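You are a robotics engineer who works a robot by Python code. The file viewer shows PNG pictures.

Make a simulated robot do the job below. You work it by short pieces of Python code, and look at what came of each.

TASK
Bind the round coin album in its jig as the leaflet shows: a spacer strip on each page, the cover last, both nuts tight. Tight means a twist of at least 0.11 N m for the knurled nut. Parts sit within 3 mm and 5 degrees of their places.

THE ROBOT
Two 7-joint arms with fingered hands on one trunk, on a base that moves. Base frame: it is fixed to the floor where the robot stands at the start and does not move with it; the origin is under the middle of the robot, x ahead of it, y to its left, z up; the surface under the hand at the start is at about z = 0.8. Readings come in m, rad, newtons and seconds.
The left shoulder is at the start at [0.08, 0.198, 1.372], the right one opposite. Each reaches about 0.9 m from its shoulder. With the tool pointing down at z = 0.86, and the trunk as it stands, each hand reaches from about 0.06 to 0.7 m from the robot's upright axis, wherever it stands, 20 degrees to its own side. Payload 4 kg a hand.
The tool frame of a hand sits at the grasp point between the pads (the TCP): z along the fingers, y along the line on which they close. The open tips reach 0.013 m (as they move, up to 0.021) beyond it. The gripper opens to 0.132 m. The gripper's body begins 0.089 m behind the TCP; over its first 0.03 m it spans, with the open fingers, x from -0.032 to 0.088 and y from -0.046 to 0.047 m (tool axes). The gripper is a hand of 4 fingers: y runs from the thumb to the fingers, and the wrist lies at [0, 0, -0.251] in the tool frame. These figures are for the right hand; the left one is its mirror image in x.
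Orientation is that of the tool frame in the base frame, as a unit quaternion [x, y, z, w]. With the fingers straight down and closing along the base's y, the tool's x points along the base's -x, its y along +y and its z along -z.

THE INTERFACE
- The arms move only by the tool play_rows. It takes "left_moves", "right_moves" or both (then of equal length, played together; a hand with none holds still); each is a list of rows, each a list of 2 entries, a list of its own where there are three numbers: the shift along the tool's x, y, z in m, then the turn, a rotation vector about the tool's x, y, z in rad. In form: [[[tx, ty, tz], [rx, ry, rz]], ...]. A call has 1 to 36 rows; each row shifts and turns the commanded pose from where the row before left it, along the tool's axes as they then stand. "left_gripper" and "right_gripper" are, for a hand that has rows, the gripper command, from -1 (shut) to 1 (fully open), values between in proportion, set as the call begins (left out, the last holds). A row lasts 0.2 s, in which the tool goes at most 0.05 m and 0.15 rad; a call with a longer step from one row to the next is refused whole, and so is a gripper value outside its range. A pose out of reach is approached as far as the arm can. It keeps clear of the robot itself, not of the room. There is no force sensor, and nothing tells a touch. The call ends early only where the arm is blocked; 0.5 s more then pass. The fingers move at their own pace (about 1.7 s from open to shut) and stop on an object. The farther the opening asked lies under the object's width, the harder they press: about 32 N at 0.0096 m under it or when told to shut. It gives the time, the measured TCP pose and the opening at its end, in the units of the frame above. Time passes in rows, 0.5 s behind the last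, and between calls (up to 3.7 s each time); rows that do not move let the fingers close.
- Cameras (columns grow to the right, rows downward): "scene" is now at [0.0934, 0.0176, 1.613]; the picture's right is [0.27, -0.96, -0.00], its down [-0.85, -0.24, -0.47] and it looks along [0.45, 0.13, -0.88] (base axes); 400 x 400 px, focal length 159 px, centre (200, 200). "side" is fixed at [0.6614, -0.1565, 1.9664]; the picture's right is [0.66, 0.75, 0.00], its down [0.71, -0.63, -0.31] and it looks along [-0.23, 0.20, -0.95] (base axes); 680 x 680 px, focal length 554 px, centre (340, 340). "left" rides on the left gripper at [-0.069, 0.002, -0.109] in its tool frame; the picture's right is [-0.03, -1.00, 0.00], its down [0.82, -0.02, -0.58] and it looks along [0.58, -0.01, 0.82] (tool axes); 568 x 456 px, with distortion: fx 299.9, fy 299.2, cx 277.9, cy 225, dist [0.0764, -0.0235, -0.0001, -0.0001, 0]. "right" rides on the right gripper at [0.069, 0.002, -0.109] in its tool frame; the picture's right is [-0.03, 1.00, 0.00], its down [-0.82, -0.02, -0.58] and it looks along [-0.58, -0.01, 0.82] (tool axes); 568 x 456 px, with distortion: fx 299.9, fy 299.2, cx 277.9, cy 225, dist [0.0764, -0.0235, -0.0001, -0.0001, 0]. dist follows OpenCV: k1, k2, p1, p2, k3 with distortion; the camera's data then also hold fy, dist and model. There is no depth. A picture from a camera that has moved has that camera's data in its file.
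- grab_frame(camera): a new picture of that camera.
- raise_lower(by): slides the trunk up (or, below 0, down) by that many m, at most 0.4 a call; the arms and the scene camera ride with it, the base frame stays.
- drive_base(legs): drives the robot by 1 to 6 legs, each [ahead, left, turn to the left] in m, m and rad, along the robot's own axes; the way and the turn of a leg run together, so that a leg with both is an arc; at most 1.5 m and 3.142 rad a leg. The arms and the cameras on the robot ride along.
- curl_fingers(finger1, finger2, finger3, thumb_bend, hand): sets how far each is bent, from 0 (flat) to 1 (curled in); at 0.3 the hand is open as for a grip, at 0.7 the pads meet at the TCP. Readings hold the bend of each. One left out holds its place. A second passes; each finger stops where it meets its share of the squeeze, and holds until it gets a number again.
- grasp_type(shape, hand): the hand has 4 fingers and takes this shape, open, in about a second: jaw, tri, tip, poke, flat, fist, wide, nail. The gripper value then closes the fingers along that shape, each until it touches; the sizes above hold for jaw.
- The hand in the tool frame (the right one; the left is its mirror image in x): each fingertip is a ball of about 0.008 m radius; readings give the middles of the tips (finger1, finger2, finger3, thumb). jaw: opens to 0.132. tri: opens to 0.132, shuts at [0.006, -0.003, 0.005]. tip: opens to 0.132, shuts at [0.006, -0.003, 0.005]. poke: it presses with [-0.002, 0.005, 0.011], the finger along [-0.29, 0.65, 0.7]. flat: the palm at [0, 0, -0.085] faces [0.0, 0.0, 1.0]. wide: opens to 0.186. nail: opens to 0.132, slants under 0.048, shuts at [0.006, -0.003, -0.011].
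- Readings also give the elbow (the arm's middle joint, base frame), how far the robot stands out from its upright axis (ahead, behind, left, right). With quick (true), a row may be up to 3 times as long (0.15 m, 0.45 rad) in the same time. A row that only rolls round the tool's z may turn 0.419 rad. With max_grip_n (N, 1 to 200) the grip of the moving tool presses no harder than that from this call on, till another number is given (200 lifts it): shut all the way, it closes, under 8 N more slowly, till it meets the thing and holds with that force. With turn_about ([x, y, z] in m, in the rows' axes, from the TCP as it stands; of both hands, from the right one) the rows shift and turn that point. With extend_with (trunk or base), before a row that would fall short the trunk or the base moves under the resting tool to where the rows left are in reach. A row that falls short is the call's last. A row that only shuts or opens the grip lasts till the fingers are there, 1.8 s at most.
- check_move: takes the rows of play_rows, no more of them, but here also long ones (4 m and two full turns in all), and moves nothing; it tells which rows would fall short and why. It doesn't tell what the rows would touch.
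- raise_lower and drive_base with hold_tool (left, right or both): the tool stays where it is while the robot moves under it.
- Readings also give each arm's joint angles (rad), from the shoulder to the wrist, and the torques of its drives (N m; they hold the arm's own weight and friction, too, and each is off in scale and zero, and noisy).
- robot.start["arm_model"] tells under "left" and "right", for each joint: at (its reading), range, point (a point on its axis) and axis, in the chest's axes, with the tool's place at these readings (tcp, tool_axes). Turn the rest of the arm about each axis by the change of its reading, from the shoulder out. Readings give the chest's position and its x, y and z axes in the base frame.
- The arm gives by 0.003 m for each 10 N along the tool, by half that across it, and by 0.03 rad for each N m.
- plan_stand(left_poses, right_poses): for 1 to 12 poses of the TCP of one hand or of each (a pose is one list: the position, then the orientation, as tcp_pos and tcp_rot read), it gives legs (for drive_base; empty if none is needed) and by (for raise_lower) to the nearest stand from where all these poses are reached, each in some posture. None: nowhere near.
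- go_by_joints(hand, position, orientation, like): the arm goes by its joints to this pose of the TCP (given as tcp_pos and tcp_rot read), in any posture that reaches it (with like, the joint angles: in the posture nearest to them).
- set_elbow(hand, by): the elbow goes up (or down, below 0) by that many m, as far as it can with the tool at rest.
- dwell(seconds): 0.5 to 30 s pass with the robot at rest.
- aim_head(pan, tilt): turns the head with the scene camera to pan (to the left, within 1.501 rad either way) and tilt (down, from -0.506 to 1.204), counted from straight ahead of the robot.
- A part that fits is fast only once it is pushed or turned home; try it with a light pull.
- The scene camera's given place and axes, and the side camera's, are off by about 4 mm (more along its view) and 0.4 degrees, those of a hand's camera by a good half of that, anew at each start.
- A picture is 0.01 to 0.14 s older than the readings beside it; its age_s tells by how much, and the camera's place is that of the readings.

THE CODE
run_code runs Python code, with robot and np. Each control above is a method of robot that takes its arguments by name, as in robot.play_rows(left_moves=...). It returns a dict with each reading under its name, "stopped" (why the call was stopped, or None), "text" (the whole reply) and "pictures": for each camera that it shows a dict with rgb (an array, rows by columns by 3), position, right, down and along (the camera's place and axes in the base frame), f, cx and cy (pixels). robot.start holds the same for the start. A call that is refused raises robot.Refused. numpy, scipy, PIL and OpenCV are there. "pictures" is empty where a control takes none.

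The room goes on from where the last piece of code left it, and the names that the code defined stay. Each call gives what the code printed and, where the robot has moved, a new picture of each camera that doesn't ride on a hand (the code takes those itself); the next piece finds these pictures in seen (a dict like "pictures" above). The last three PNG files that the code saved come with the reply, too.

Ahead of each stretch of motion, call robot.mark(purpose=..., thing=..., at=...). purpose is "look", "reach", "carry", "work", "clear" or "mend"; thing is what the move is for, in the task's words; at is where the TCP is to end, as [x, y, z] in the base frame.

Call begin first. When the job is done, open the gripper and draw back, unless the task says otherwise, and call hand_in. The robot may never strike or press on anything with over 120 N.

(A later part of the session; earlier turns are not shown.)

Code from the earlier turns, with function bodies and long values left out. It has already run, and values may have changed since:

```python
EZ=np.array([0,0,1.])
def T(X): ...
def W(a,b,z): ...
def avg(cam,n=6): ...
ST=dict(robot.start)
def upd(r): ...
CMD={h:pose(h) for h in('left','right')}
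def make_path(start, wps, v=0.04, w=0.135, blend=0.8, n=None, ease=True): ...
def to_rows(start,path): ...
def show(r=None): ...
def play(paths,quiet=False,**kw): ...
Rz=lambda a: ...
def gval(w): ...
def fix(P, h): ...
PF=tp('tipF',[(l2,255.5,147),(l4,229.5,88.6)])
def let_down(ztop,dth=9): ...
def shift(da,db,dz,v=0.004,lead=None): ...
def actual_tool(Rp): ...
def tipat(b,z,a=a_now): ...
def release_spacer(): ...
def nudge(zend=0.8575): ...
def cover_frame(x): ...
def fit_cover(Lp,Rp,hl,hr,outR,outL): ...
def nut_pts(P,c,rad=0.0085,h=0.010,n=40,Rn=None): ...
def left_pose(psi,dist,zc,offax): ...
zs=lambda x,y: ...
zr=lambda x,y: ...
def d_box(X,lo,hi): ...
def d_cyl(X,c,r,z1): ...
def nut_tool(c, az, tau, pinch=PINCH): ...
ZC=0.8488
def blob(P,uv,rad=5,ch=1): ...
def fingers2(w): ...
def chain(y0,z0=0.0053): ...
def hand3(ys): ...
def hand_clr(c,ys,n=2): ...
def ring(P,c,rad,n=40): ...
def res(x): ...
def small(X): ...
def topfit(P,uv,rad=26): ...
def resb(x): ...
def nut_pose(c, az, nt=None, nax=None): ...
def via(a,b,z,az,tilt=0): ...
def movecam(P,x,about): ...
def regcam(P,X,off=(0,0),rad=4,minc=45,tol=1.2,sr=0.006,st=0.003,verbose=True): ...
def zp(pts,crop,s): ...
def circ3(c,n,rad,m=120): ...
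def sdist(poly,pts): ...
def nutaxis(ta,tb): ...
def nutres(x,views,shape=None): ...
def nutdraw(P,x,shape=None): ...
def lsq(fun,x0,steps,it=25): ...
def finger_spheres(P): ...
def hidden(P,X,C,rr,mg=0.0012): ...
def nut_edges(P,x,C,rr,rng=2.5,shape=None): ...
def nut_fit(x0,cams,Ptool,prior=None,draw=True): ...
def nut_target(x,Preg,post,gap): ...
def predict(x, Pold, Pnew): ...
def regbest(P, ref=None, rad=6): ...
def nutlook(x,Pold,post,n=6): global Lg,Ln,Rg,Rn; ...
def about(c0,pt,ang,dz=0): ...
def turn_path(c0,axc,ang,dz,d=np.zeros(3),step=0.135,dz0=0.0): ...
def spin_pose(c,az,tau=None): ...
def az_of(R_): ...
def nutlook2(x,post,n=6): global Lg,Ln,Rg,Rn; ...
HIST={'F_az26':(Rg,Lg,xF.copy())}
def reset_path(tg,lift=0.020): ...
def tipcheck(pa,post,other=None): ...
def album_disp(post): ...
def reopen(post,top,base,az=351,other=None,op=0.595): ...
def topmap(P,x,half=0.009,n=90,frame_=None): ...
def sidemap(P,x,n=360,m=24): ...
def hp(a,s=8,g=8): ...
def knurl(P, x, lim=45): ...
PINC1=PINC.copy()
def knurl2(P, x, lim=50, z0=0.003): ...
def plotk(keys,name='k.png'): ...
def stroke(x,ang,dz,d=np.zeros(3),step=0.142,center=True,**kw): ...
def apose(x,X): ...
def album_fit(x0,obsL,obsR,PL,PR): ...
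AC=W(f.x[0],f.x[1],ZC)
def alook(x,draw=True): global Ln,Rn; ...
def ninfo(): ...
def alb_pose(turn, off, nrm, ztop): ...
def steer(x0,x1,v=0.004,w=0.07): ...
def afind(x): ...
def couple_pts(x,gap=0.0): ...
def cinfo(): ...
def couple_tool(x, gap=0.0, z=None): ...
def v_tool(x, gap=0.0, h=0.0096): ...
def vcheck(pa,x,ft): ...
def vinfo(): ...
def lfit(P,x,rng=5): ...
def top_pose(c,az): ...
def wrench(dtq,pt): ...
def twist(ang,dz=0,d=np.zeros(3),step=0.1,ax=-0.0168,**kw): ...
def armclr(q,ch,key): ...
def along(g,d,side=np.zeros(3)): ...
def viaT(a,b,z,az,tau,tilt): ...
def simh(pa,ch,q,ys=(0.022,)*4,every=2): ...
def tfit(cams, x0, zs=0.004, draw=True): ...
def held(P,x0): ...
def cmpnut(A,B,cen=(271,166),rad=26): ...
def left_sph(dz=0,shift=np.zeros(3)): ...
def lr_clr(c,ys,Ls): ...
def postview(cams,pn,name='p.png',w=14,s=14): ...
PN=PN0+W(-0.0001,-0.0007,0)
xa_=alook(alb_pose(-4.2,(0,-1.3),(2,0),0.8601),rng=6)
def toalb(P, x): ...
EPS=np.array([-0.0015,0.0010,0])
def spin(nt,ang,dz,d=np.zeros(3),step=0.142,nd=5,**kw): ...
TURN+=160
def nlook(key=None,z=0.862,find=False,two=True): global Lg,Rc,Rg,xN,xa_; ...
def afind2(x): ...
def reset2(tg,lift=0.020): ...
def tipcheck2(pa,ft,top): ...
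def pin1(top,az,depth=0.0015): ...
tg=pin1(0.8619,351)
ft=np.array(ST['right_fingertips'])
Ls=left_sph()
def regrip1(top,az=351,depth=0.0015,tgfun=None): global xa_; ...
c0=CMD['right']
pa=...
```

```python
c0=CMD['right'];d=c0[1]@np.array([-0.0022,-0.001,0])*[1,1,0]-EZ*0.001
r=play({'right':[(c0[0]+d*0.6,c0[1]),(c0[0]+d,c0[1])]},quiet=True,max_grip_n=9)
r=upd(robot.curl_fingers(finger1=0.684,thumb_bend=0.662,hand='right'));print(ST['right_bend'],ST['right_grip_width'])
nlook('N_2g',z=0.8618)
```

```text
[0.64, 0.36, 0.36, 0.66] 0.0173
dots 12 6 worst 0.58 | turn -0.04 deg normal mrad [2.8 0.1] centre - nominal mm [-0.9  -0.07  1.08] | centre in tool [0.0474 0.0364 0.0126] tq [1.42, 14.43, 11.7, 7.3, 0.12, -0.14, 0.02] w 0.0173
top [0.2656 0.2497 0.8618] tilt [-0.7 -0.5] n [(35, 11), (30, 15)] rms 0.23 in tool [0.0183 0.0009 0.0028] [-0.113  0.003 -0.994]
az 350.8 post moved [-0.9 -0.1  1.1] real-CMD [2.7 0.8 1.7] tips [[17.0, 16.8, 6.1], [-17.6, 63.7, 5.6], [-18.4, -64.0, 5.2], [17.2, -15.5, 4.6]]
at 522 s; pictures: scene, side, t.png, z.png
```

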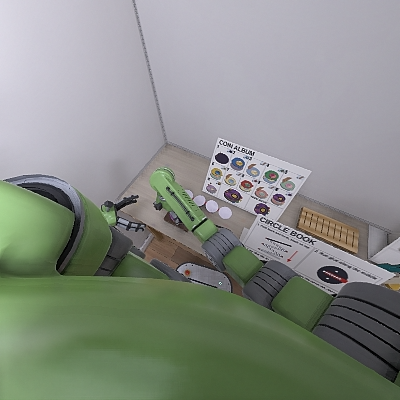

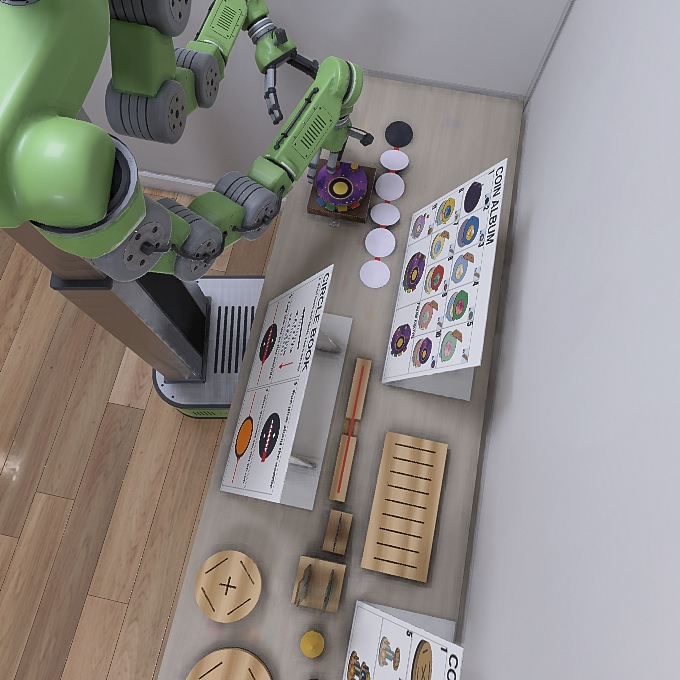

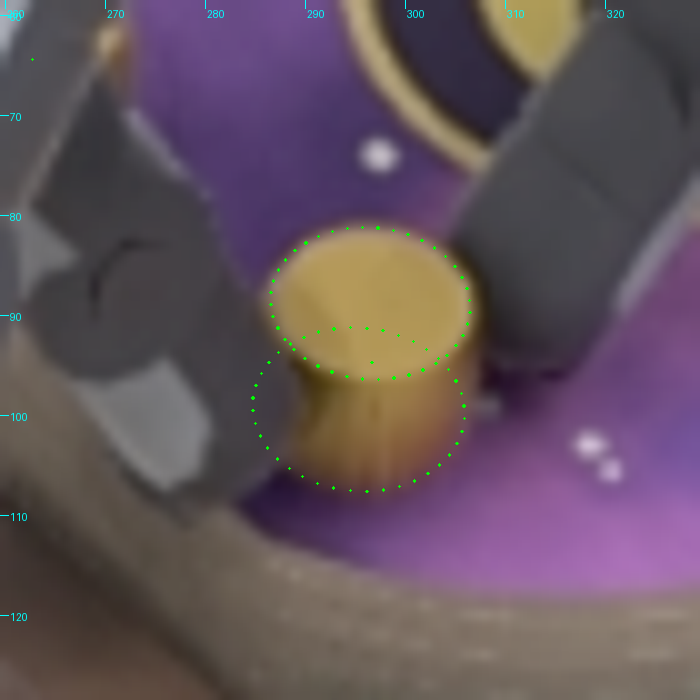

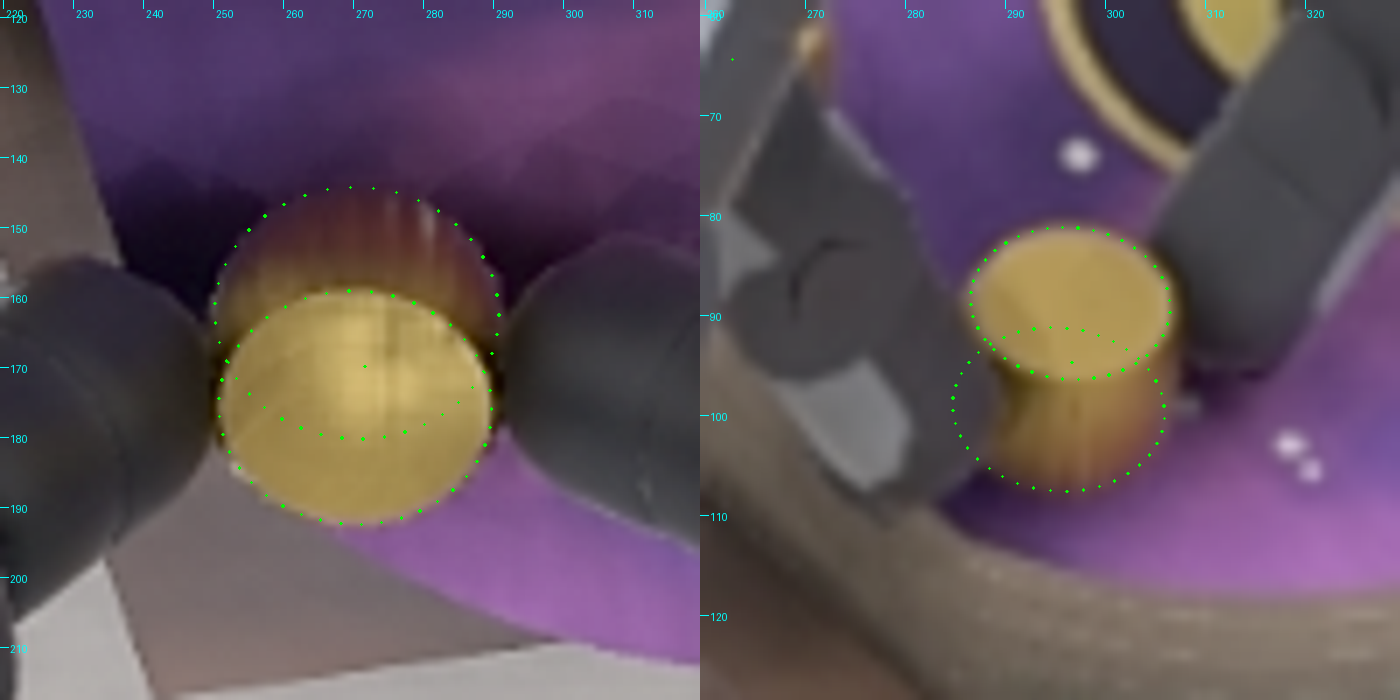

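```python
nt=np.array([0.0178,0.0010,0.005])+EPS*0.5
r=spin(nt,162,-0.0007,max_grip_n=13,quiet=True);TURN+=162;assert not r['stopped']
nlook('N_2a',z=0.8614,find=True,two=False)
```

```text
dots 8 12 worst 0.91 | turn -2.11 deg normal mrad [4.4 2.2] centre - nominal mm [ 0.69 -0.63  1.28] | centre in tool [-0.001  -0.0412  0.0178] tq [2.73, 13.63, 12.27, 7.2, -0.85, -0.65, 0.0] w 0.013
top [0.2656 0.2495 0.8614] tilt [-0.8  0.7] n [(33, 12)] rms 0.25 in tool [0.0115 0.0015 0.0036] [-0.123  0.018 -0.992]
az 188.6 post moved [2.2 0.2 1.3] real-CMD [1.9 0.2 2.4] tips [[17.9, 13.5, 5.1], [-17.6, 63.7, 5.6], [-18.4, -64.0, 5.2], [17.5, -14.4, 6.1]]
at 527 s; pictures: scene, side, t.png, z.png
```

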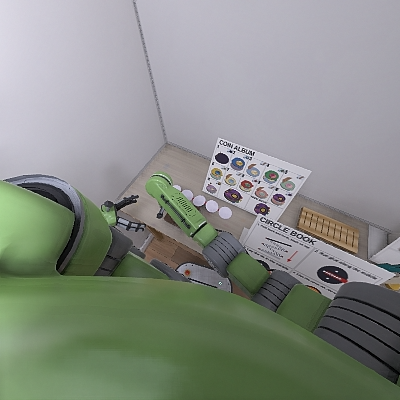

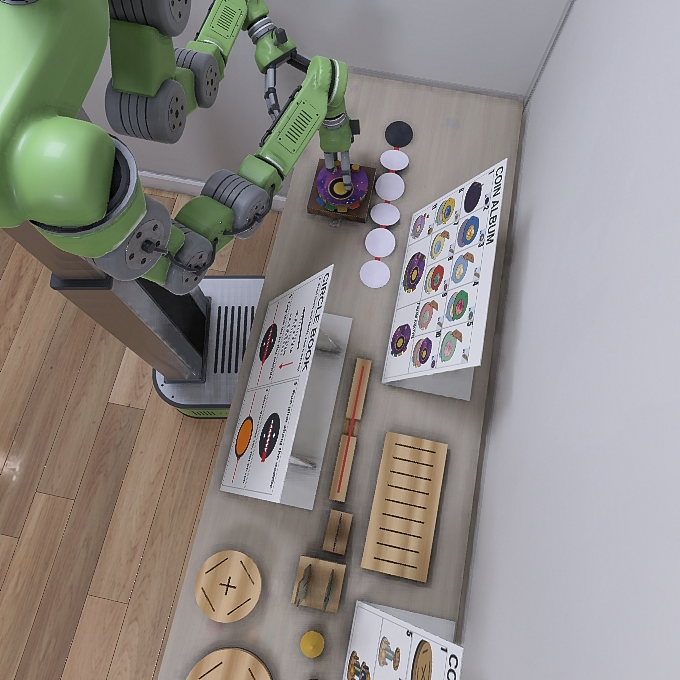

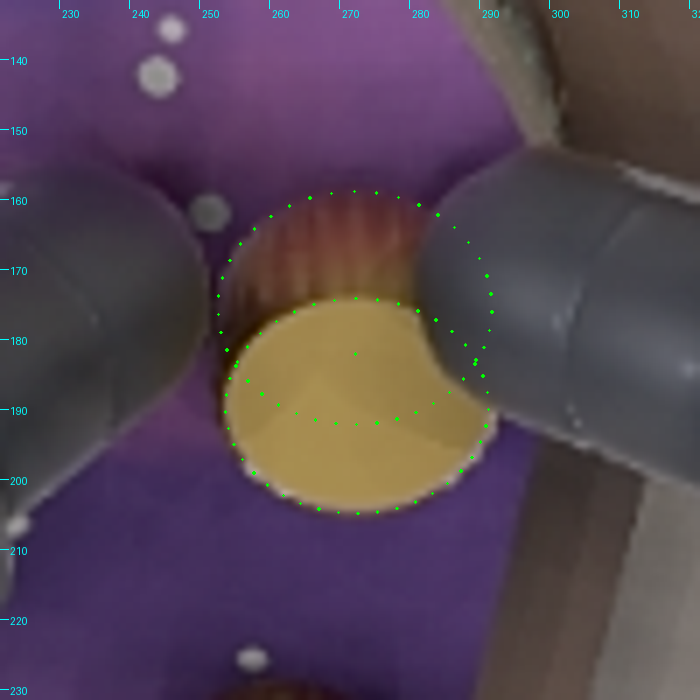

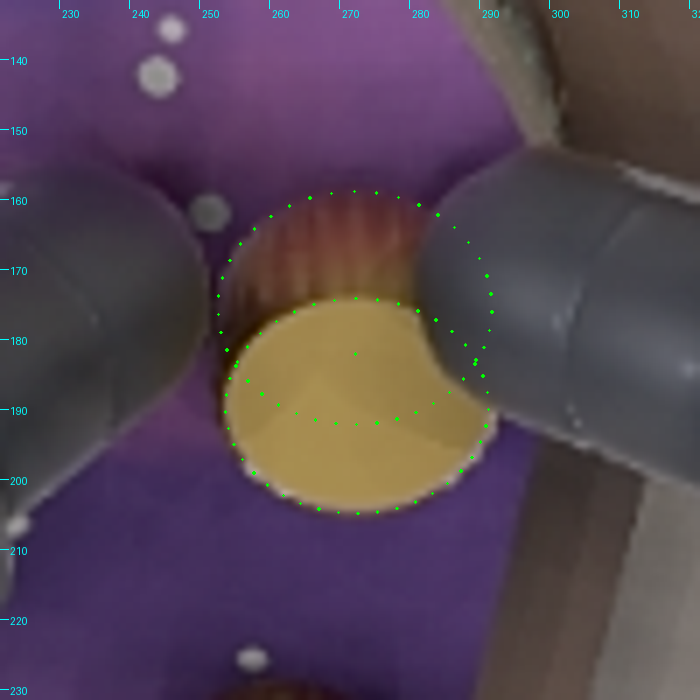

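```python
OFFN=W(0.0022,0.0002,0.0022)
def pin2(top,az,depth=0.0015): return spin_pose(apose(xa_,np.r_[PN[:2],top-depth])*[1,1,0]+EZ*(top-depth+0.0011)-OFFN,az)
robot.mark(purpose='reach',thing='second knurled nut',at=[float(v) for v in pin2(0.8614,351)[0]])
r=upd(robot.curl_fingers(finger1=0.595,thumb_bend=0.595,hand='right'));print(ST['right_bend'],ST['right_grip_width'],ST['right_joint torques']);assert ST['right_grip_width']>0.028
nlook('N_2r',z=0.8614,find=True,two=False)
tg=pin2(0.8614,351);pa=reset2(tg,0.021)
ft=np.array([[0.018,0.0305,0.0053],[-0.018,0.0305,0.0053],[-0.018,-0.0305,0.0053],[0.018,-0.0305,0.0053]]);tipcheck2(pa[1:],ft,0.8616);tipcheck2(pa[:4],ST['right_fingertips'],0.8616)
print(robot.check_move(right_moves=to_rows(CMD['right'],pa))['text'][:100])
for i,c in enumerate(pa[:7]): print(i,np.round(T(c[0]+ft@c[1].T+OFFN),3).tolist())
```

```text
[0.59, 0.36, 0.36, 0.59] 0.0363 [1.18, 14.01, 12.38, 7.14, -0.03, -0.15, -0.02]
dots 11 13 worst 0.39 | turn -2.01 deg normal mrad [3.7 0.5] centre - nominal mm [ 0.53 -0.41  1.2 ] | centre in tool [-0.0001 -0.0404  0.0179] tq [1.18, 14.01, 12.38, 7.14, -0.03, -0.15, -0.02] w 0.0363
top [0.2651 0.2495 0.8622] tilt [ 0.7 -0.4] n [(40, 14)] rms 0.26 in tool [0.0127 0.0025 0.0029] [-0.142 -0.006 -0.99 ]
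az 188.8 post moved [1.9 0.4 1.3] real-CMD [ 2.6 -0.2  2.6] tips [[17.9, 24.8, 5.2], [-17.6, 63.7, 5.6], [-18.4, -64.0, 5.2], [18.0, -25.6, 4.9]]
rows 15 clear of near nut, far nut, cover (mm) [10.1  7.7  2. ] [ 7 14 14]
rows 4 clear of near nut, far nut, cover (mm) [ 6.8 34.8  4.7] [0 0 0]
every row is in reach
right fingertips at the last pose, as now bent (base frame): [[0.108, 0.354, 0
0 [[0.257, 0.277, 0.864], [0.293, 0.283, 0.868], [0.302, 0.222, 0.868], [0.267, 0.217, 0.864]]
1 [[0.258, 0.277, 0.871], [0.293, 0.283, 0.875], [0.302, 0.222, 0.875], [0.267, 0.217, 0.871]]
2 [[0.261, 0.275, 0.878], [0.296, 0.281, 0.881], [0.305, 0.221, 0.883], [0.27, 0.215, 0.879]]
3 [[0.262, 0.274, 0.881], [0.298, 0.28, 0.885], [0.307, 0.22, 0.887], [0.272, 0.214, 0.883]]
4 [[0.257, 0.269, 0.881], [0.291, 0.282, 0.884], [0.312, 0.225, 0.888], [0.279, 0.212, 0.884]]
5 [[0.251, 0.256, 0.88], [0.277, 0.281, 0.883], [0.319, 0.237, 0.888], [0.293, 0.212, 0.886]]
6 [[0.25, 0.242, 0.88], [0.264, 0.275, 0.881], [0.32, 0.251, 0.888], [0.306, 0.218, 0.887]]
at 528 s; pictures: scene, side, t.png, z.png
```

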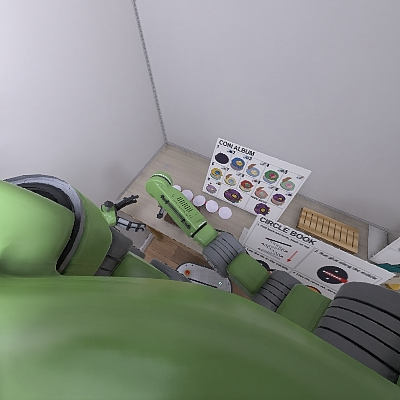

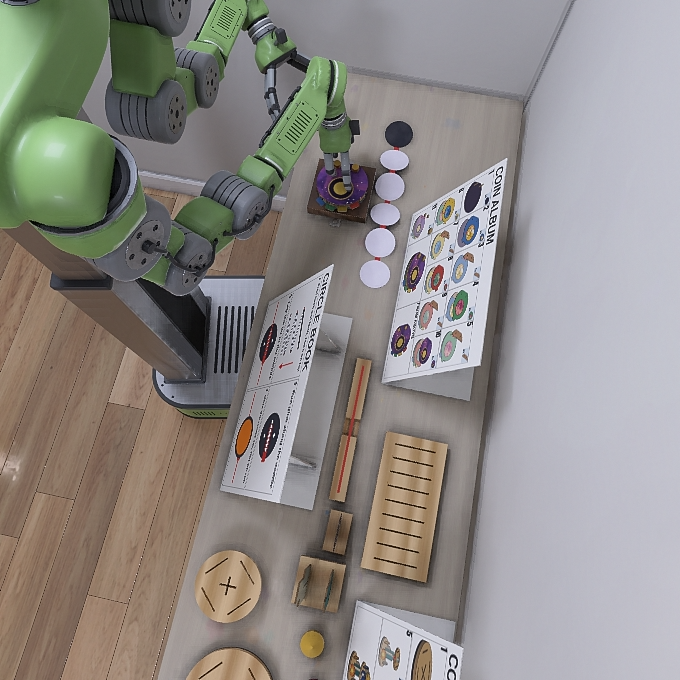

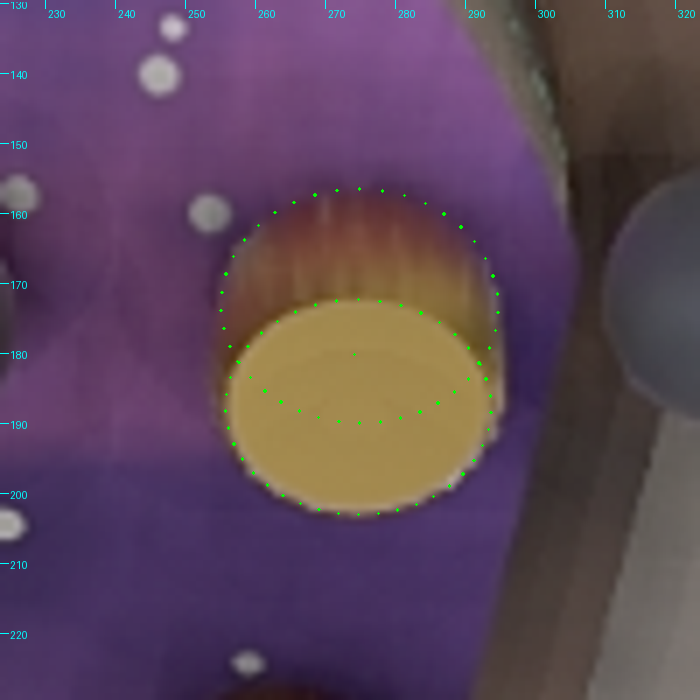

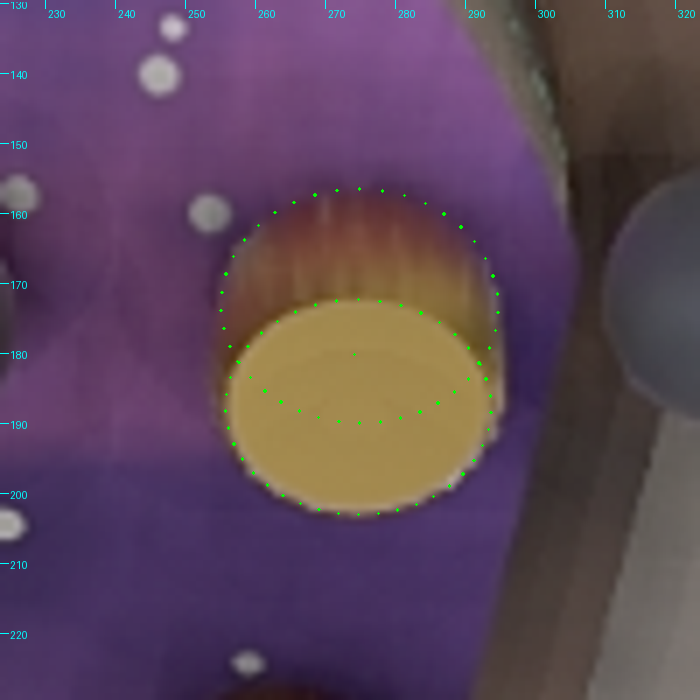

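```python
wrench(np.array([2.73,13.63,12.27,7.2,-0.85,-0.65,0.0])-np.array(ST['right_joint torques']),np.r_[PN[:2],0.859])
r=play({'right':pa},right_gripper=gval(0.045),max_grip_n=14);assert not r['stopped']
tqN=np.array(ST['right_joint torques'])
nlook('N_3s',z=0.8614,find=True)
```

```text
hand presses with (a,b,z) N [ 2.8 -1.5  0.2] twist cw 0.040 resid [-0.13 -0.27 -0.06  0.11 -0.01  0.    0.  ]
left tab [0.1674 0.3514 0.9254] err mm [ 1.   0.5 -0.2] mrad [-1. -4. -2.] w 0.1323 q [ 1.34 -0.71  1.54  0.64  2.68  2.88  1.33] clr (0.04, 'wallL', 31)
right tab [0.2845 0.2462 0.8663] err mm [ 2.5 -0.5  0.2] mrad [3. 7. 7.] w 0.0442 q [-1.01  0.39  0.42  0.94  0.62 -2.13 -2.61] clr (0.109, 'table', 4)
t 531.8 chest [-0.0426 -0.0569  1.3419]
dots 13 11 worst 0.96 | turn -1.98 deg normal mrad [ 3.3 -0.4] centre - nominal mm [ 0.62 -0.55  1.12] | centre in tool [0.0085 0.0361 0.0186] tq [1.3, 14.27, 11.96, 7.34, -0.16, -0.13, -0.06] w 0.0442
top [0.2655 0.2495 0.8615] tilt [ 0.1 -0.1] n [(40, 15), (42, 17)] rms 0.26 in tool [-0.0168 -0.0002  0.0028] [ 0.123 -0.002 -0.992]
az 350.6 post moved [2.  0.2 1.2] real-CMD [1.6 0.1 1.4] tips [[17.8, 29.9, 4.9], [-17.7, 31.7, 5.2], [-18.3, -30.3, 4.4], [18.3, -30.7, 5.9]]
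at 532 s; pictures: scene, side, t.png, z.png
```

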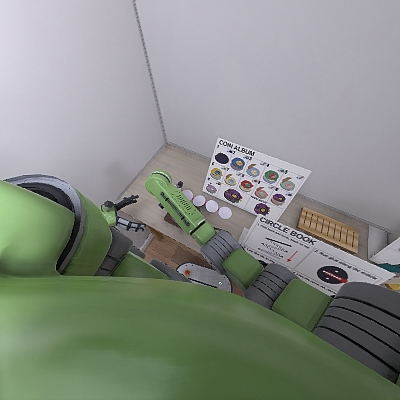

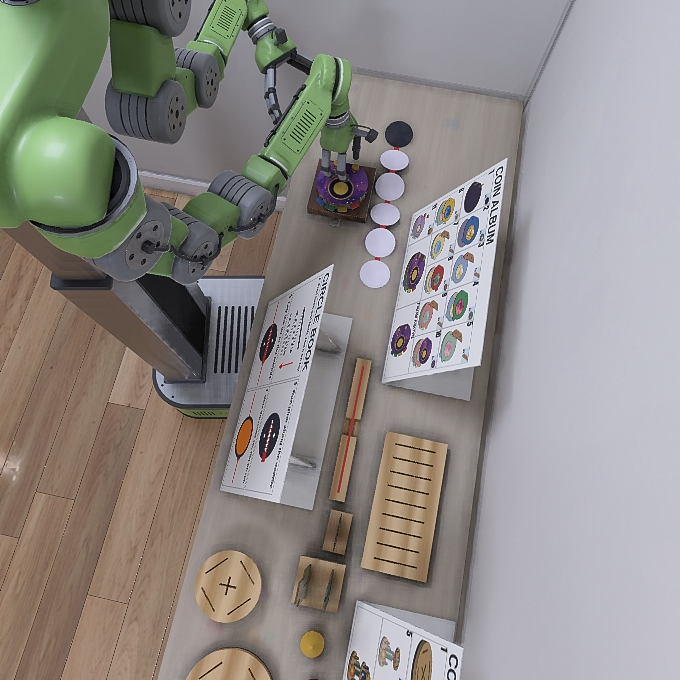

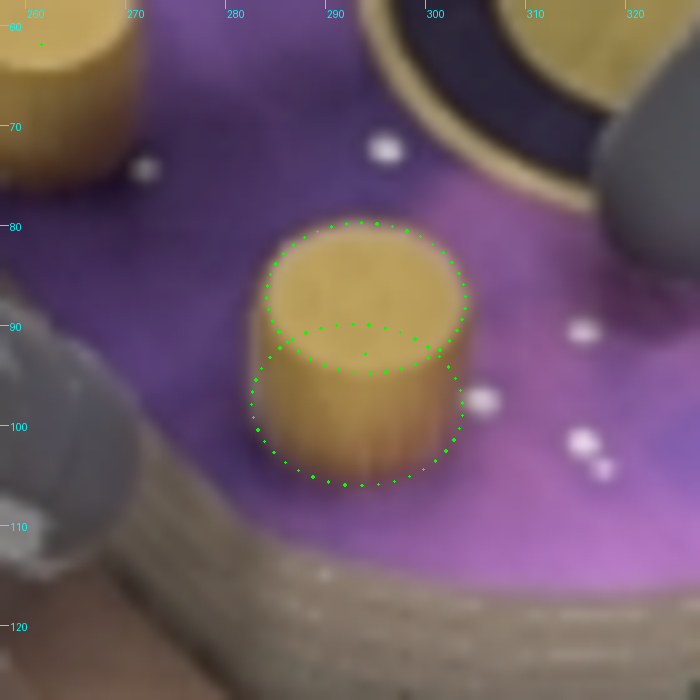

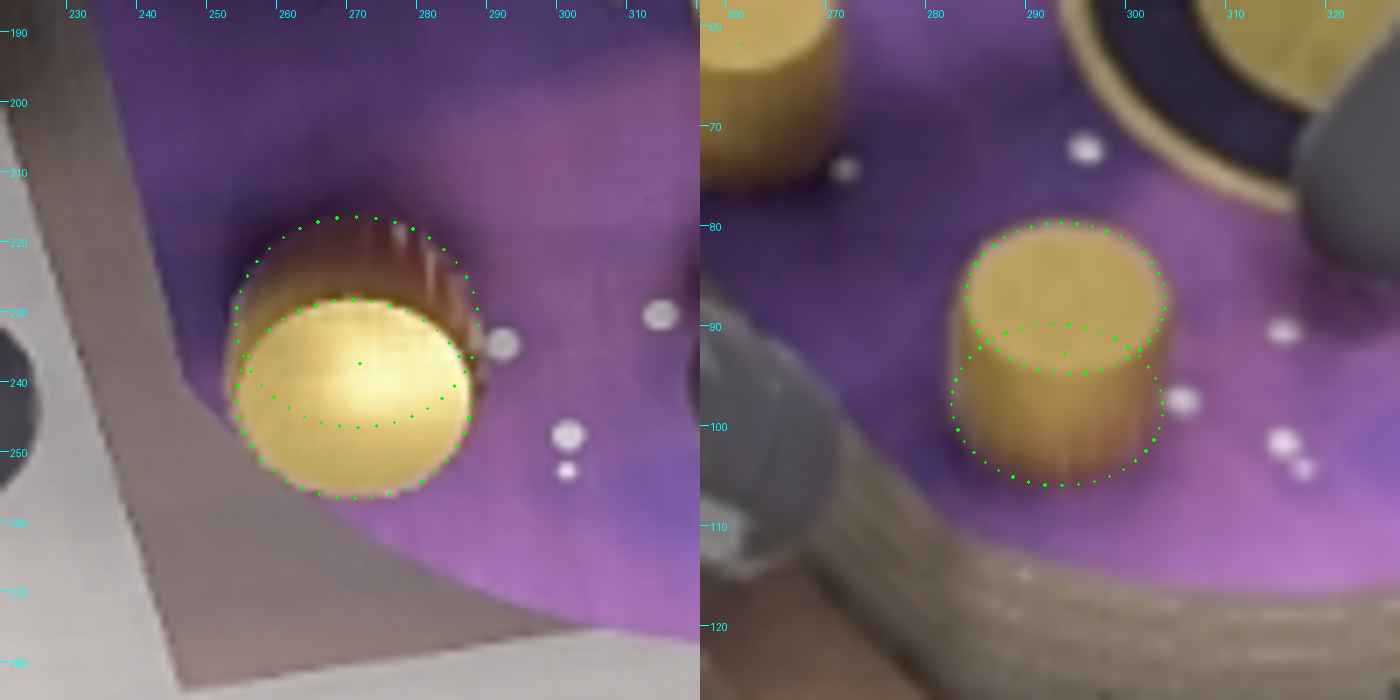

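```python
r=upd(robot.curl_fingers(finger1=0.36,thumb_bend=0.36,finger2=0.625,finger3=0.625,hand='right'));print(ST['right_bend'],ST['right_fingertips'],np.array(ST['right_joint torques'])-tqN)
r=upd(robot.curl_fingers(finger1=0.36,thumb_bend=0.36,finger2=0.695,finger3=0.695,hand='right'));print(ST['right_bend'],ST['right_fingertips'])
wrench(np.array(ST['right_joint torques'])-tqN,np.r_[PN[:2],0.859]);show()
nlook('N_3g',z=0.8615,find=True)
```

```text
[0.39, 0.62, 0.62, 0.39] [[0.0181, 0.0596, 0.0052], [-0.019, 0.0203, 0.0052], [-0.0186, -0.021, 0.005], [0.0179, -0.0656, 0.005]] [-0.36  0.24 -0.05 -0.48  0.05 -0.06  0.02]
[0.36, 0.65, 0.65, 0.37] [[0.0184, 0.0641, 0.0055], [-0.0176, 0.0154, 0.0073], [-0.0181, -0.0145, 0.0073], [0.0184, -0.0681, 0.0046]]
hand presses with (a,b,z) N [-0.7 -1.  -0.1] twist cw 0.101 resid [-0.04  0.73 -0.19 -0.12  0.   -0.01  0.  ]
left tab [0.1674 0.3515 0.9254] err mm [ 0.9  0.6 -0.2] mrad [-1. -4. -2.] w 0.1323 q [ 1.34 -0.71  1.54  0.64  2.68  2.88  1.33] clr (0.04, 'wallL', 31)
right tab [0.2857 0.2471 0.8671] err mm [3.7 0.4 1. ] mrad [5. 7. 7.] w 0.1174 q [-1.01  0.39  0.42  0.94  0.62 -2.13 -2.61] clr (0.11, 'table', 4)
t 534.0 chest [-0.0427 -0.057   1.3419]
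dots 12 11 worst 0.56 | turn -1.97 deg normal mrad [ 2.7 -0.6] centre - nominal mm [ 0.55 -0.43  1.17] | centre in tool [0.0083 0.0364 0.0194] tq [1.19, 14.41, 11.36, 6.92, -0.09, -0.25, 0.02] w 0.1174
top [0.2655 0.2497 0.8616] tilt [-0.3 -0.5] n [(29, 15), (28, 11)] rms 0.24 in tool [-0.017   0.0001  0.0037] [ 0.115  0.004 -0.993]
az 350.5 post moved [1.9 0.3 1.3] real-CMD [1.7 0.5 2.4] tips [[18.4, 64.1, 5.5], [-17.6, 15.4, 7.3], [-18.1, -14.5, 7.3], [18.4, -68.1, 4.6]]
at 534 s; pictures: scene, side, t.png, z.png
```

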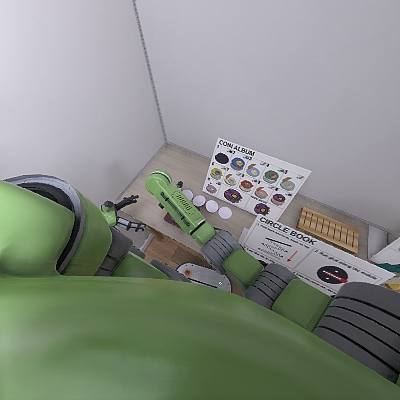

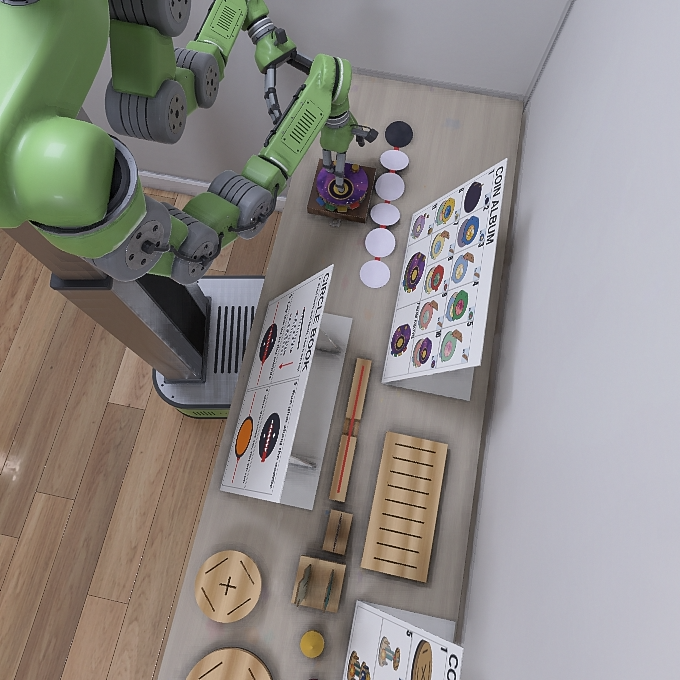

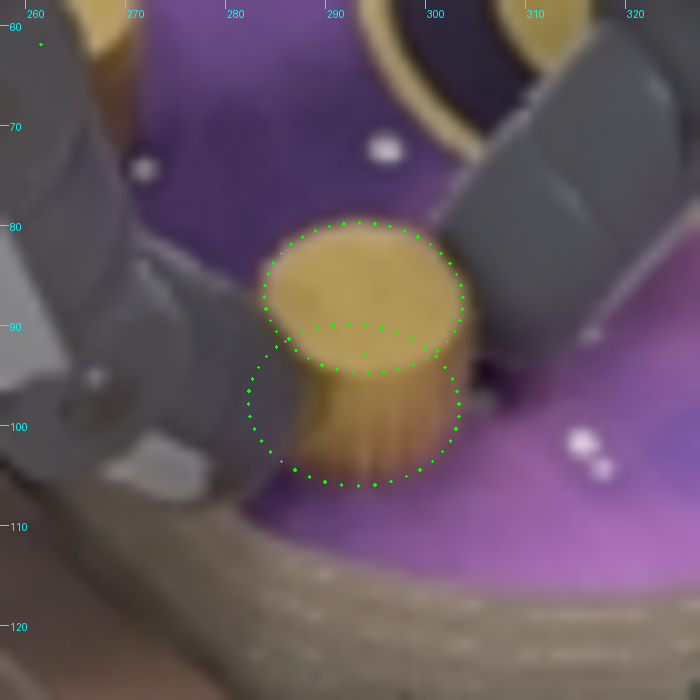

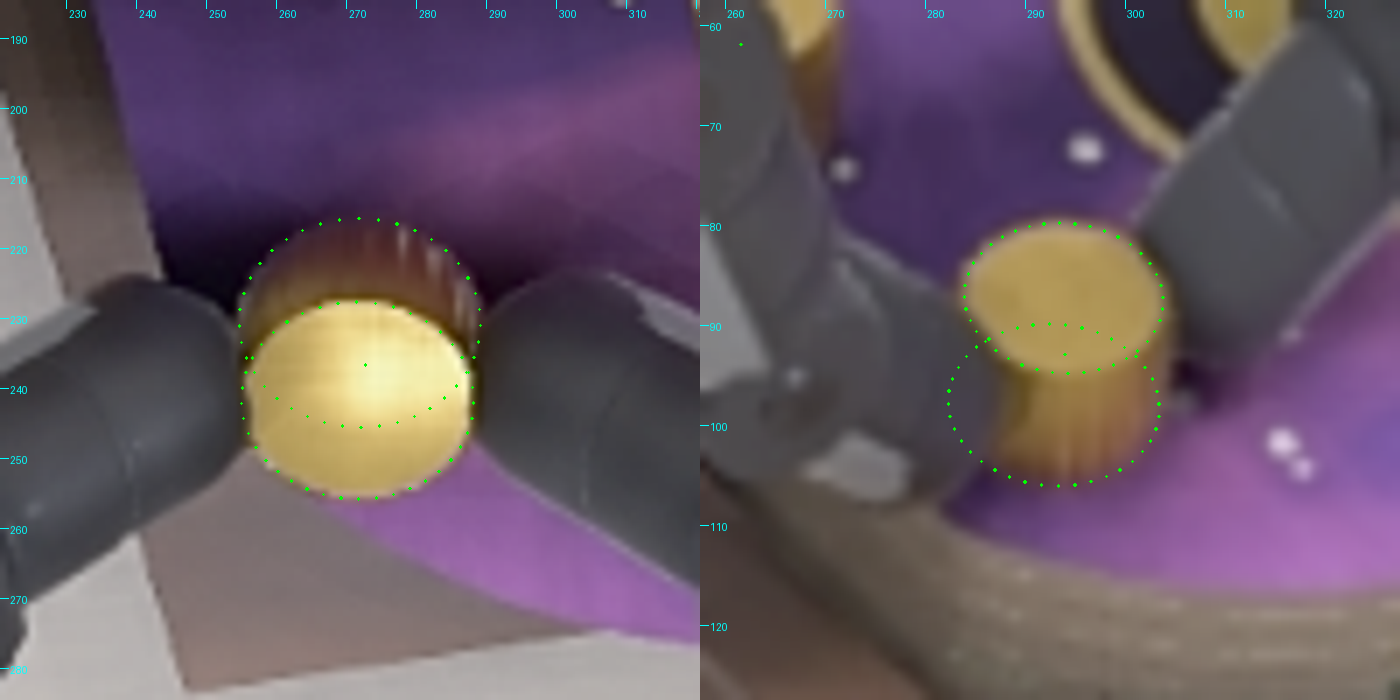

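```python
nt=np.array([-0.0173,0.0001,0.005])
r=spin(nt,165,0.0,d=W(-0.001,0,0),quiet=True);TURN+=165;assert not r['stopped']
wrench(np.array(ST['right_joint torques'])-np.array([1.18,14.01,12.38,7.14,-0.03,-0.15,-0.02]),np.r_[PN[:2],0.859])
nlook('N_3a',z=0.8611,find=True,two=False)
```

```text
hand presses with (a,b,z) N [ 0.2 -1.8  0.3] twist cw -0.018 resid [ 0.75  0.97 -0.05 -0.3   0.06 -0.   -0.  ]
dots 8 12 worst 0.79 | turn -3.76 deg normal mrad [3.1 1.8] centre - nominal mm [ 0.28 -0.44  1.31] | centre in tool [-0.0358 -0.041   0.0138] tq [2.35, 14.39, 11.98, 6.5, -0.19, -0.54, -0.01] w 0.1174
top [0.2656 0.2495 0.8613] tilt [-0.5  1. ] n [(25, 14)] rms 0.19 in tool [-0.0195  0.0015  0.0031] [ 0.106  0.026 -0.994]
az 185.8 post moved [2.9 1.  1.3] real-CMD [ 1.6 -0.5  1.6] tips [[18.4, 64.1, 5.5], [-17.8, 14.8, 6.7], [-18.2, -11.8, 6.1], [18.4, -68.1, 4.6]]
at 539 s; pictures: scene, side, t.png, z.png
```

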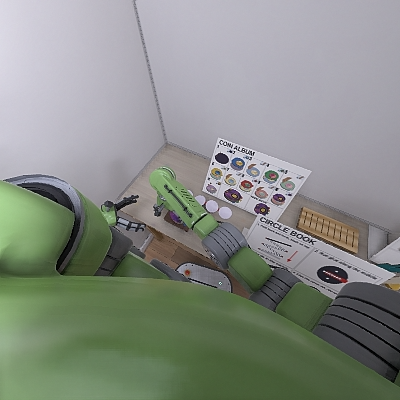

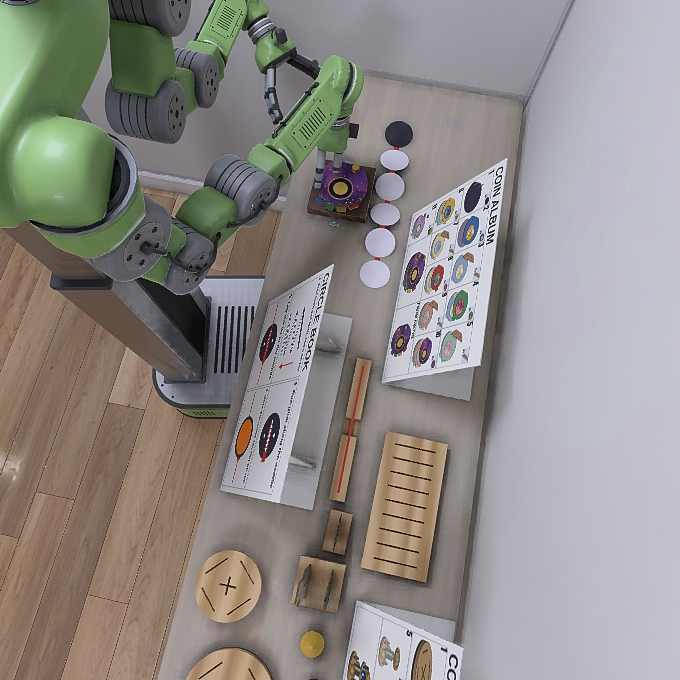

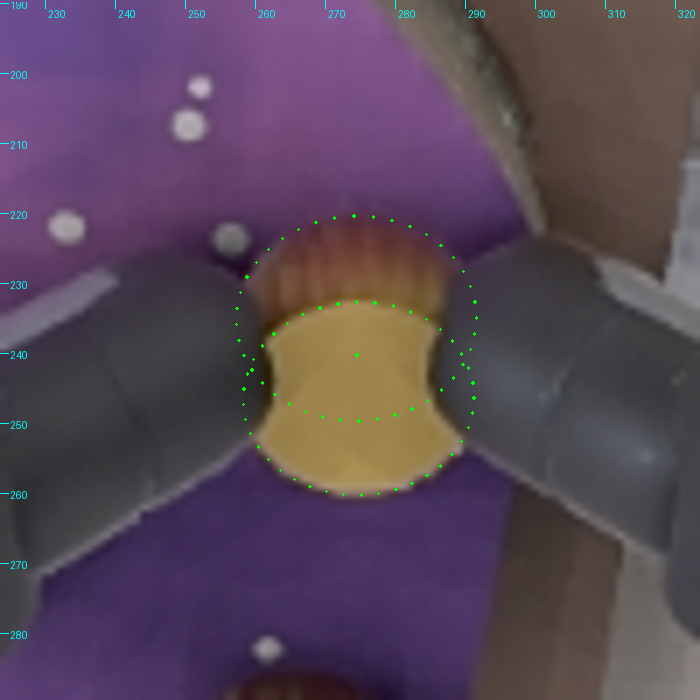

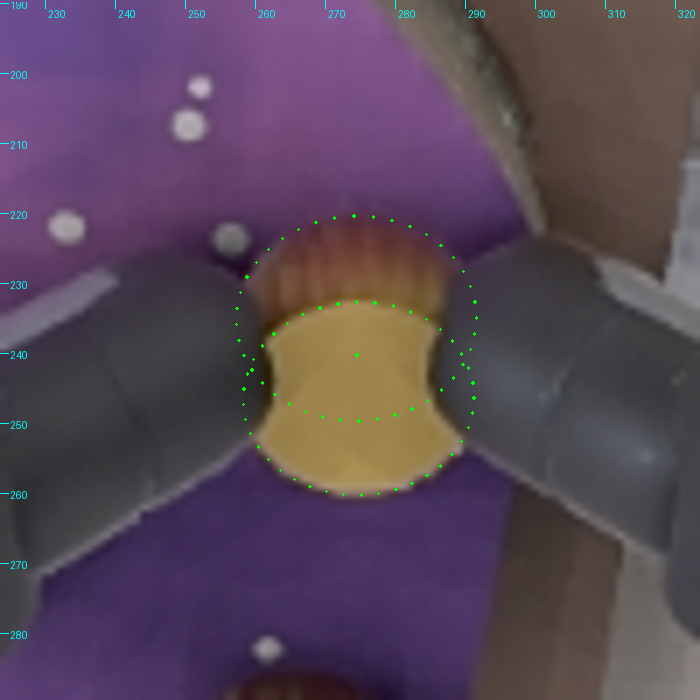

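```python
nt=np.array([-0.0187,0.0011,0.005])
r=spin(nt,165,0.0,d=W(0,-0.0003,0));TURN+=165;assert not r['stopped']
print(ST['right_joint torques'])
nlook('N_3b',z=0.8608,find=True,two=False)
```

```text
left tab [0.1673 0.3515 0.9254] err mm [ 0.8  0.6 -0.2] mrad [-1. -4. -2.] w 0.1323 q [ 1.34 -0.71  1.54  0.64  2.68  2.88  1.33] clr (0.04, 'wallL', 31)
right tab [0.2849 0.2554 0.8669] err mm [ 2.6 -2.1  0.8] mrad [ 2. 11.  5.] w 0.1174 q [-1.    0.23  1.11  0.16  0.42 -1.69  2.94] clr (0.109, 'table', 4)
t 543.9 chest [-0.0427 -0.0568  1.3419]
[1.79, 14.24, 12.47, 6.56, -0.12, -0.33, 0.01]
dots 8 5 worst 0.75 | turn -3.97 deg normal mrad [-0.9 -8.4] centre - nominal mm [-0.95  0.44  2.47] | centre in tool [-0.0155  0.0453  0.0154] tq [1.79, 14.24, 12.47, 6.56, -0.12, -0.33, 0.01] w 0.1174
top [0.2654 0.2492 0.8595] tilt [0.1 0. ] n [(19, 14)] rms 0.16 in tool [-0.0179  0.0006  0.0042] [ 0.123  0.004 -0.992]
az 20.7 post moved [1.8 1.8 2.8] real-CMD [0.9 0.1 2.6] tips [[18.4, 64.1, 5.5], [-17.7, 12.6, 5.8], [-18.2, -11.8, 6.1], [18.4, -68.1, 4.6]]
at 544 s; pictures: scene, side, t.png, z.png
```

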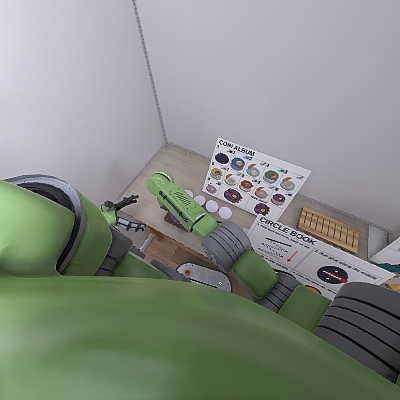

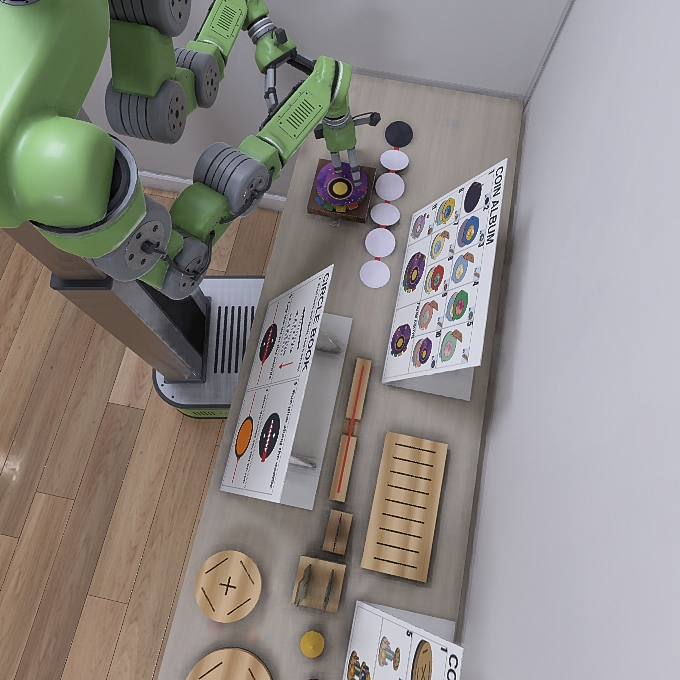

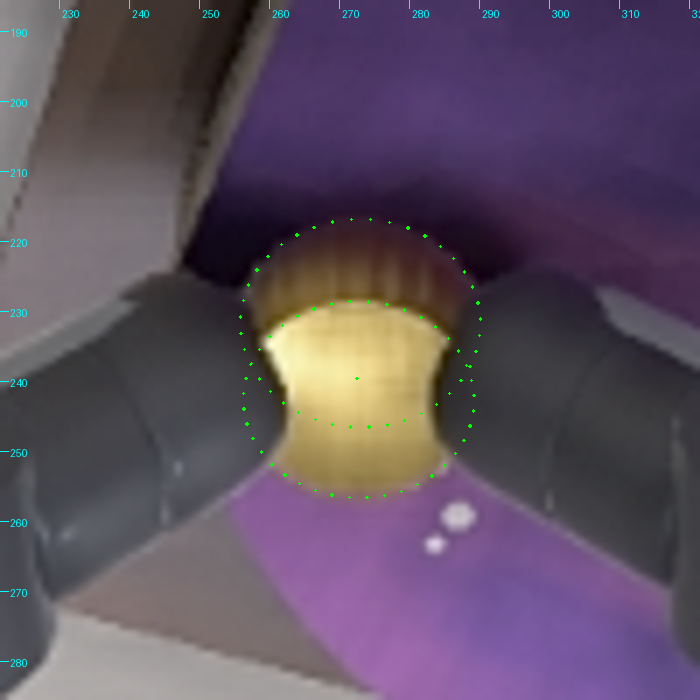

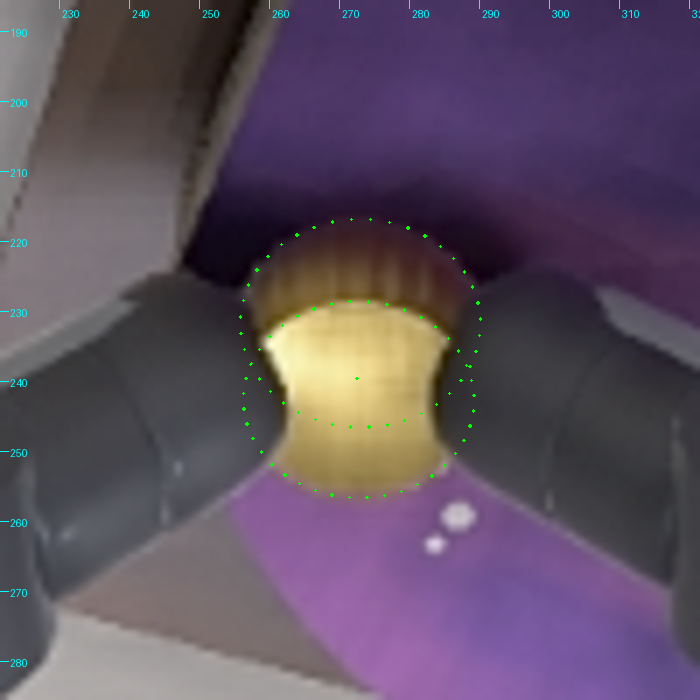

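```python
OFFN=W(0.0017,0.0001,0.0018)
def regrip2(top,az=351,depth=0.0012,tg=None):
    global xa_
    robot.mark(purpose='reach',thing='second knurled nut',at=[float(v) for v in pin2(top,az,depth)[0]])
    r=upd(robot.curl_fingers(finger2=0.60,finger3=0.60,hand='right'));print(ST['right_bend'],ST['right_fingertips'],ST['right_joint torques']);ft=np.array(ST['right_fingertips']);assert ft[1,1]>0.02 and ft[2,1]<-0.02
    x=afind2(xa_);robot.grab_frame(camera='left');L_=fix(avg('left',5),'left');y=lfit(L_,x)
    # the album's height is known: slide the fit along the camera's ray
    c=apose(y,AC);u=c-L_['position'];y[3:6]+=u*((AC[2]+0.0012-c[2])/u[2]);xa_=np.r_[y,x[6:]];print('post moved',np.round(1000*T(apose(xa_,PN)-PN),1))
    tg=pin2(top,az,depth) if tg is None else tg(top);pa=reset2(tg,0.021);tipcheck2(pa,ST['right_fingertips'],top)
    r=robot.check_move(right_moves=to_rows(CMD['right'],pa));assert r['text'].startswith('every'),r['text']
    return play({'right':pa})
r=regrip2(0.8608);tqN=np.array(ST['right_joint torques']);nlook('N_4s',z=0.8608,find=True)
```

```text
[0.36, 0.6, 0.61, 0.37] [[0.0184, 0.0641, 0.0055], [-0.0175, 0.0235, 0.0064], [-0.0179, -0.0247, 0.0044], [0.0184, -0.0681, 0.0046]] [1.34, 13.74, 12.75, 6.58, -0.08, -0.08, -0.01]
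9 max 0.26 turn -4.09 normal [ 4. -4.] centre [-0.69  0.21  1.94]
post moved [2.8 1.  1.4]
rows 24 clear of near nut, far nut, cover (mm) [ 3.7 15.6  1.1] [ 0  9 23]
left tab [0.1675 0.3515 0.9254] err mm [ 1.1  0.6 -0.2] mrad [ 1. -5. -3.] w 0.1323 q [ 1.34 -0.71  1.54  0.64  2.68  2.88  1.33] clr (0.04, 'wallL', 31)
right tab [0.2851 0.2454 0.865 ] err mm [ 1.7 -2.  -1.2] mrad [7. 6. 8.] w 0.1174 q [-1.01  0.29  0.71  0.68  0.55 -2.01 -2.67] clr (0.109, 'table', 4)
t 550.0 chest [-0.0426 -0.0569  1.3419]
dots 13 11 worst 0.54 | turn -4.18 deg normal mrad [ 2.6 -1. ] centre - nominal mm [-0.08 -0.78  1.01] | centre in tool [0.0064 0.0361 0.0181] tq [1.21, 13.78, 12.71, 7.55, -0.15, -0.11, -0.04] w 0.1174
top [0.2655 0.2495 0.861 ] tilt [-0.1 -0.7] n [(39, 13), (42, 18)] rms 0.21 in tool [-0.0176 -0.0011  0.0033] [ 0.117  0.005 -0.993]
az 350.5 post moved [2.8 0.7 1.1] real-CMD [ 1.7 -1.2  1.2] tips [[18.4, 64.1, 5.5], [-17.5, 23.5, 6.4], [-17.5, -24.6, 5.3], [18.4, -68.1, 4.6]]
at 550 s; pictures: scene, side, t.png, z.png
```

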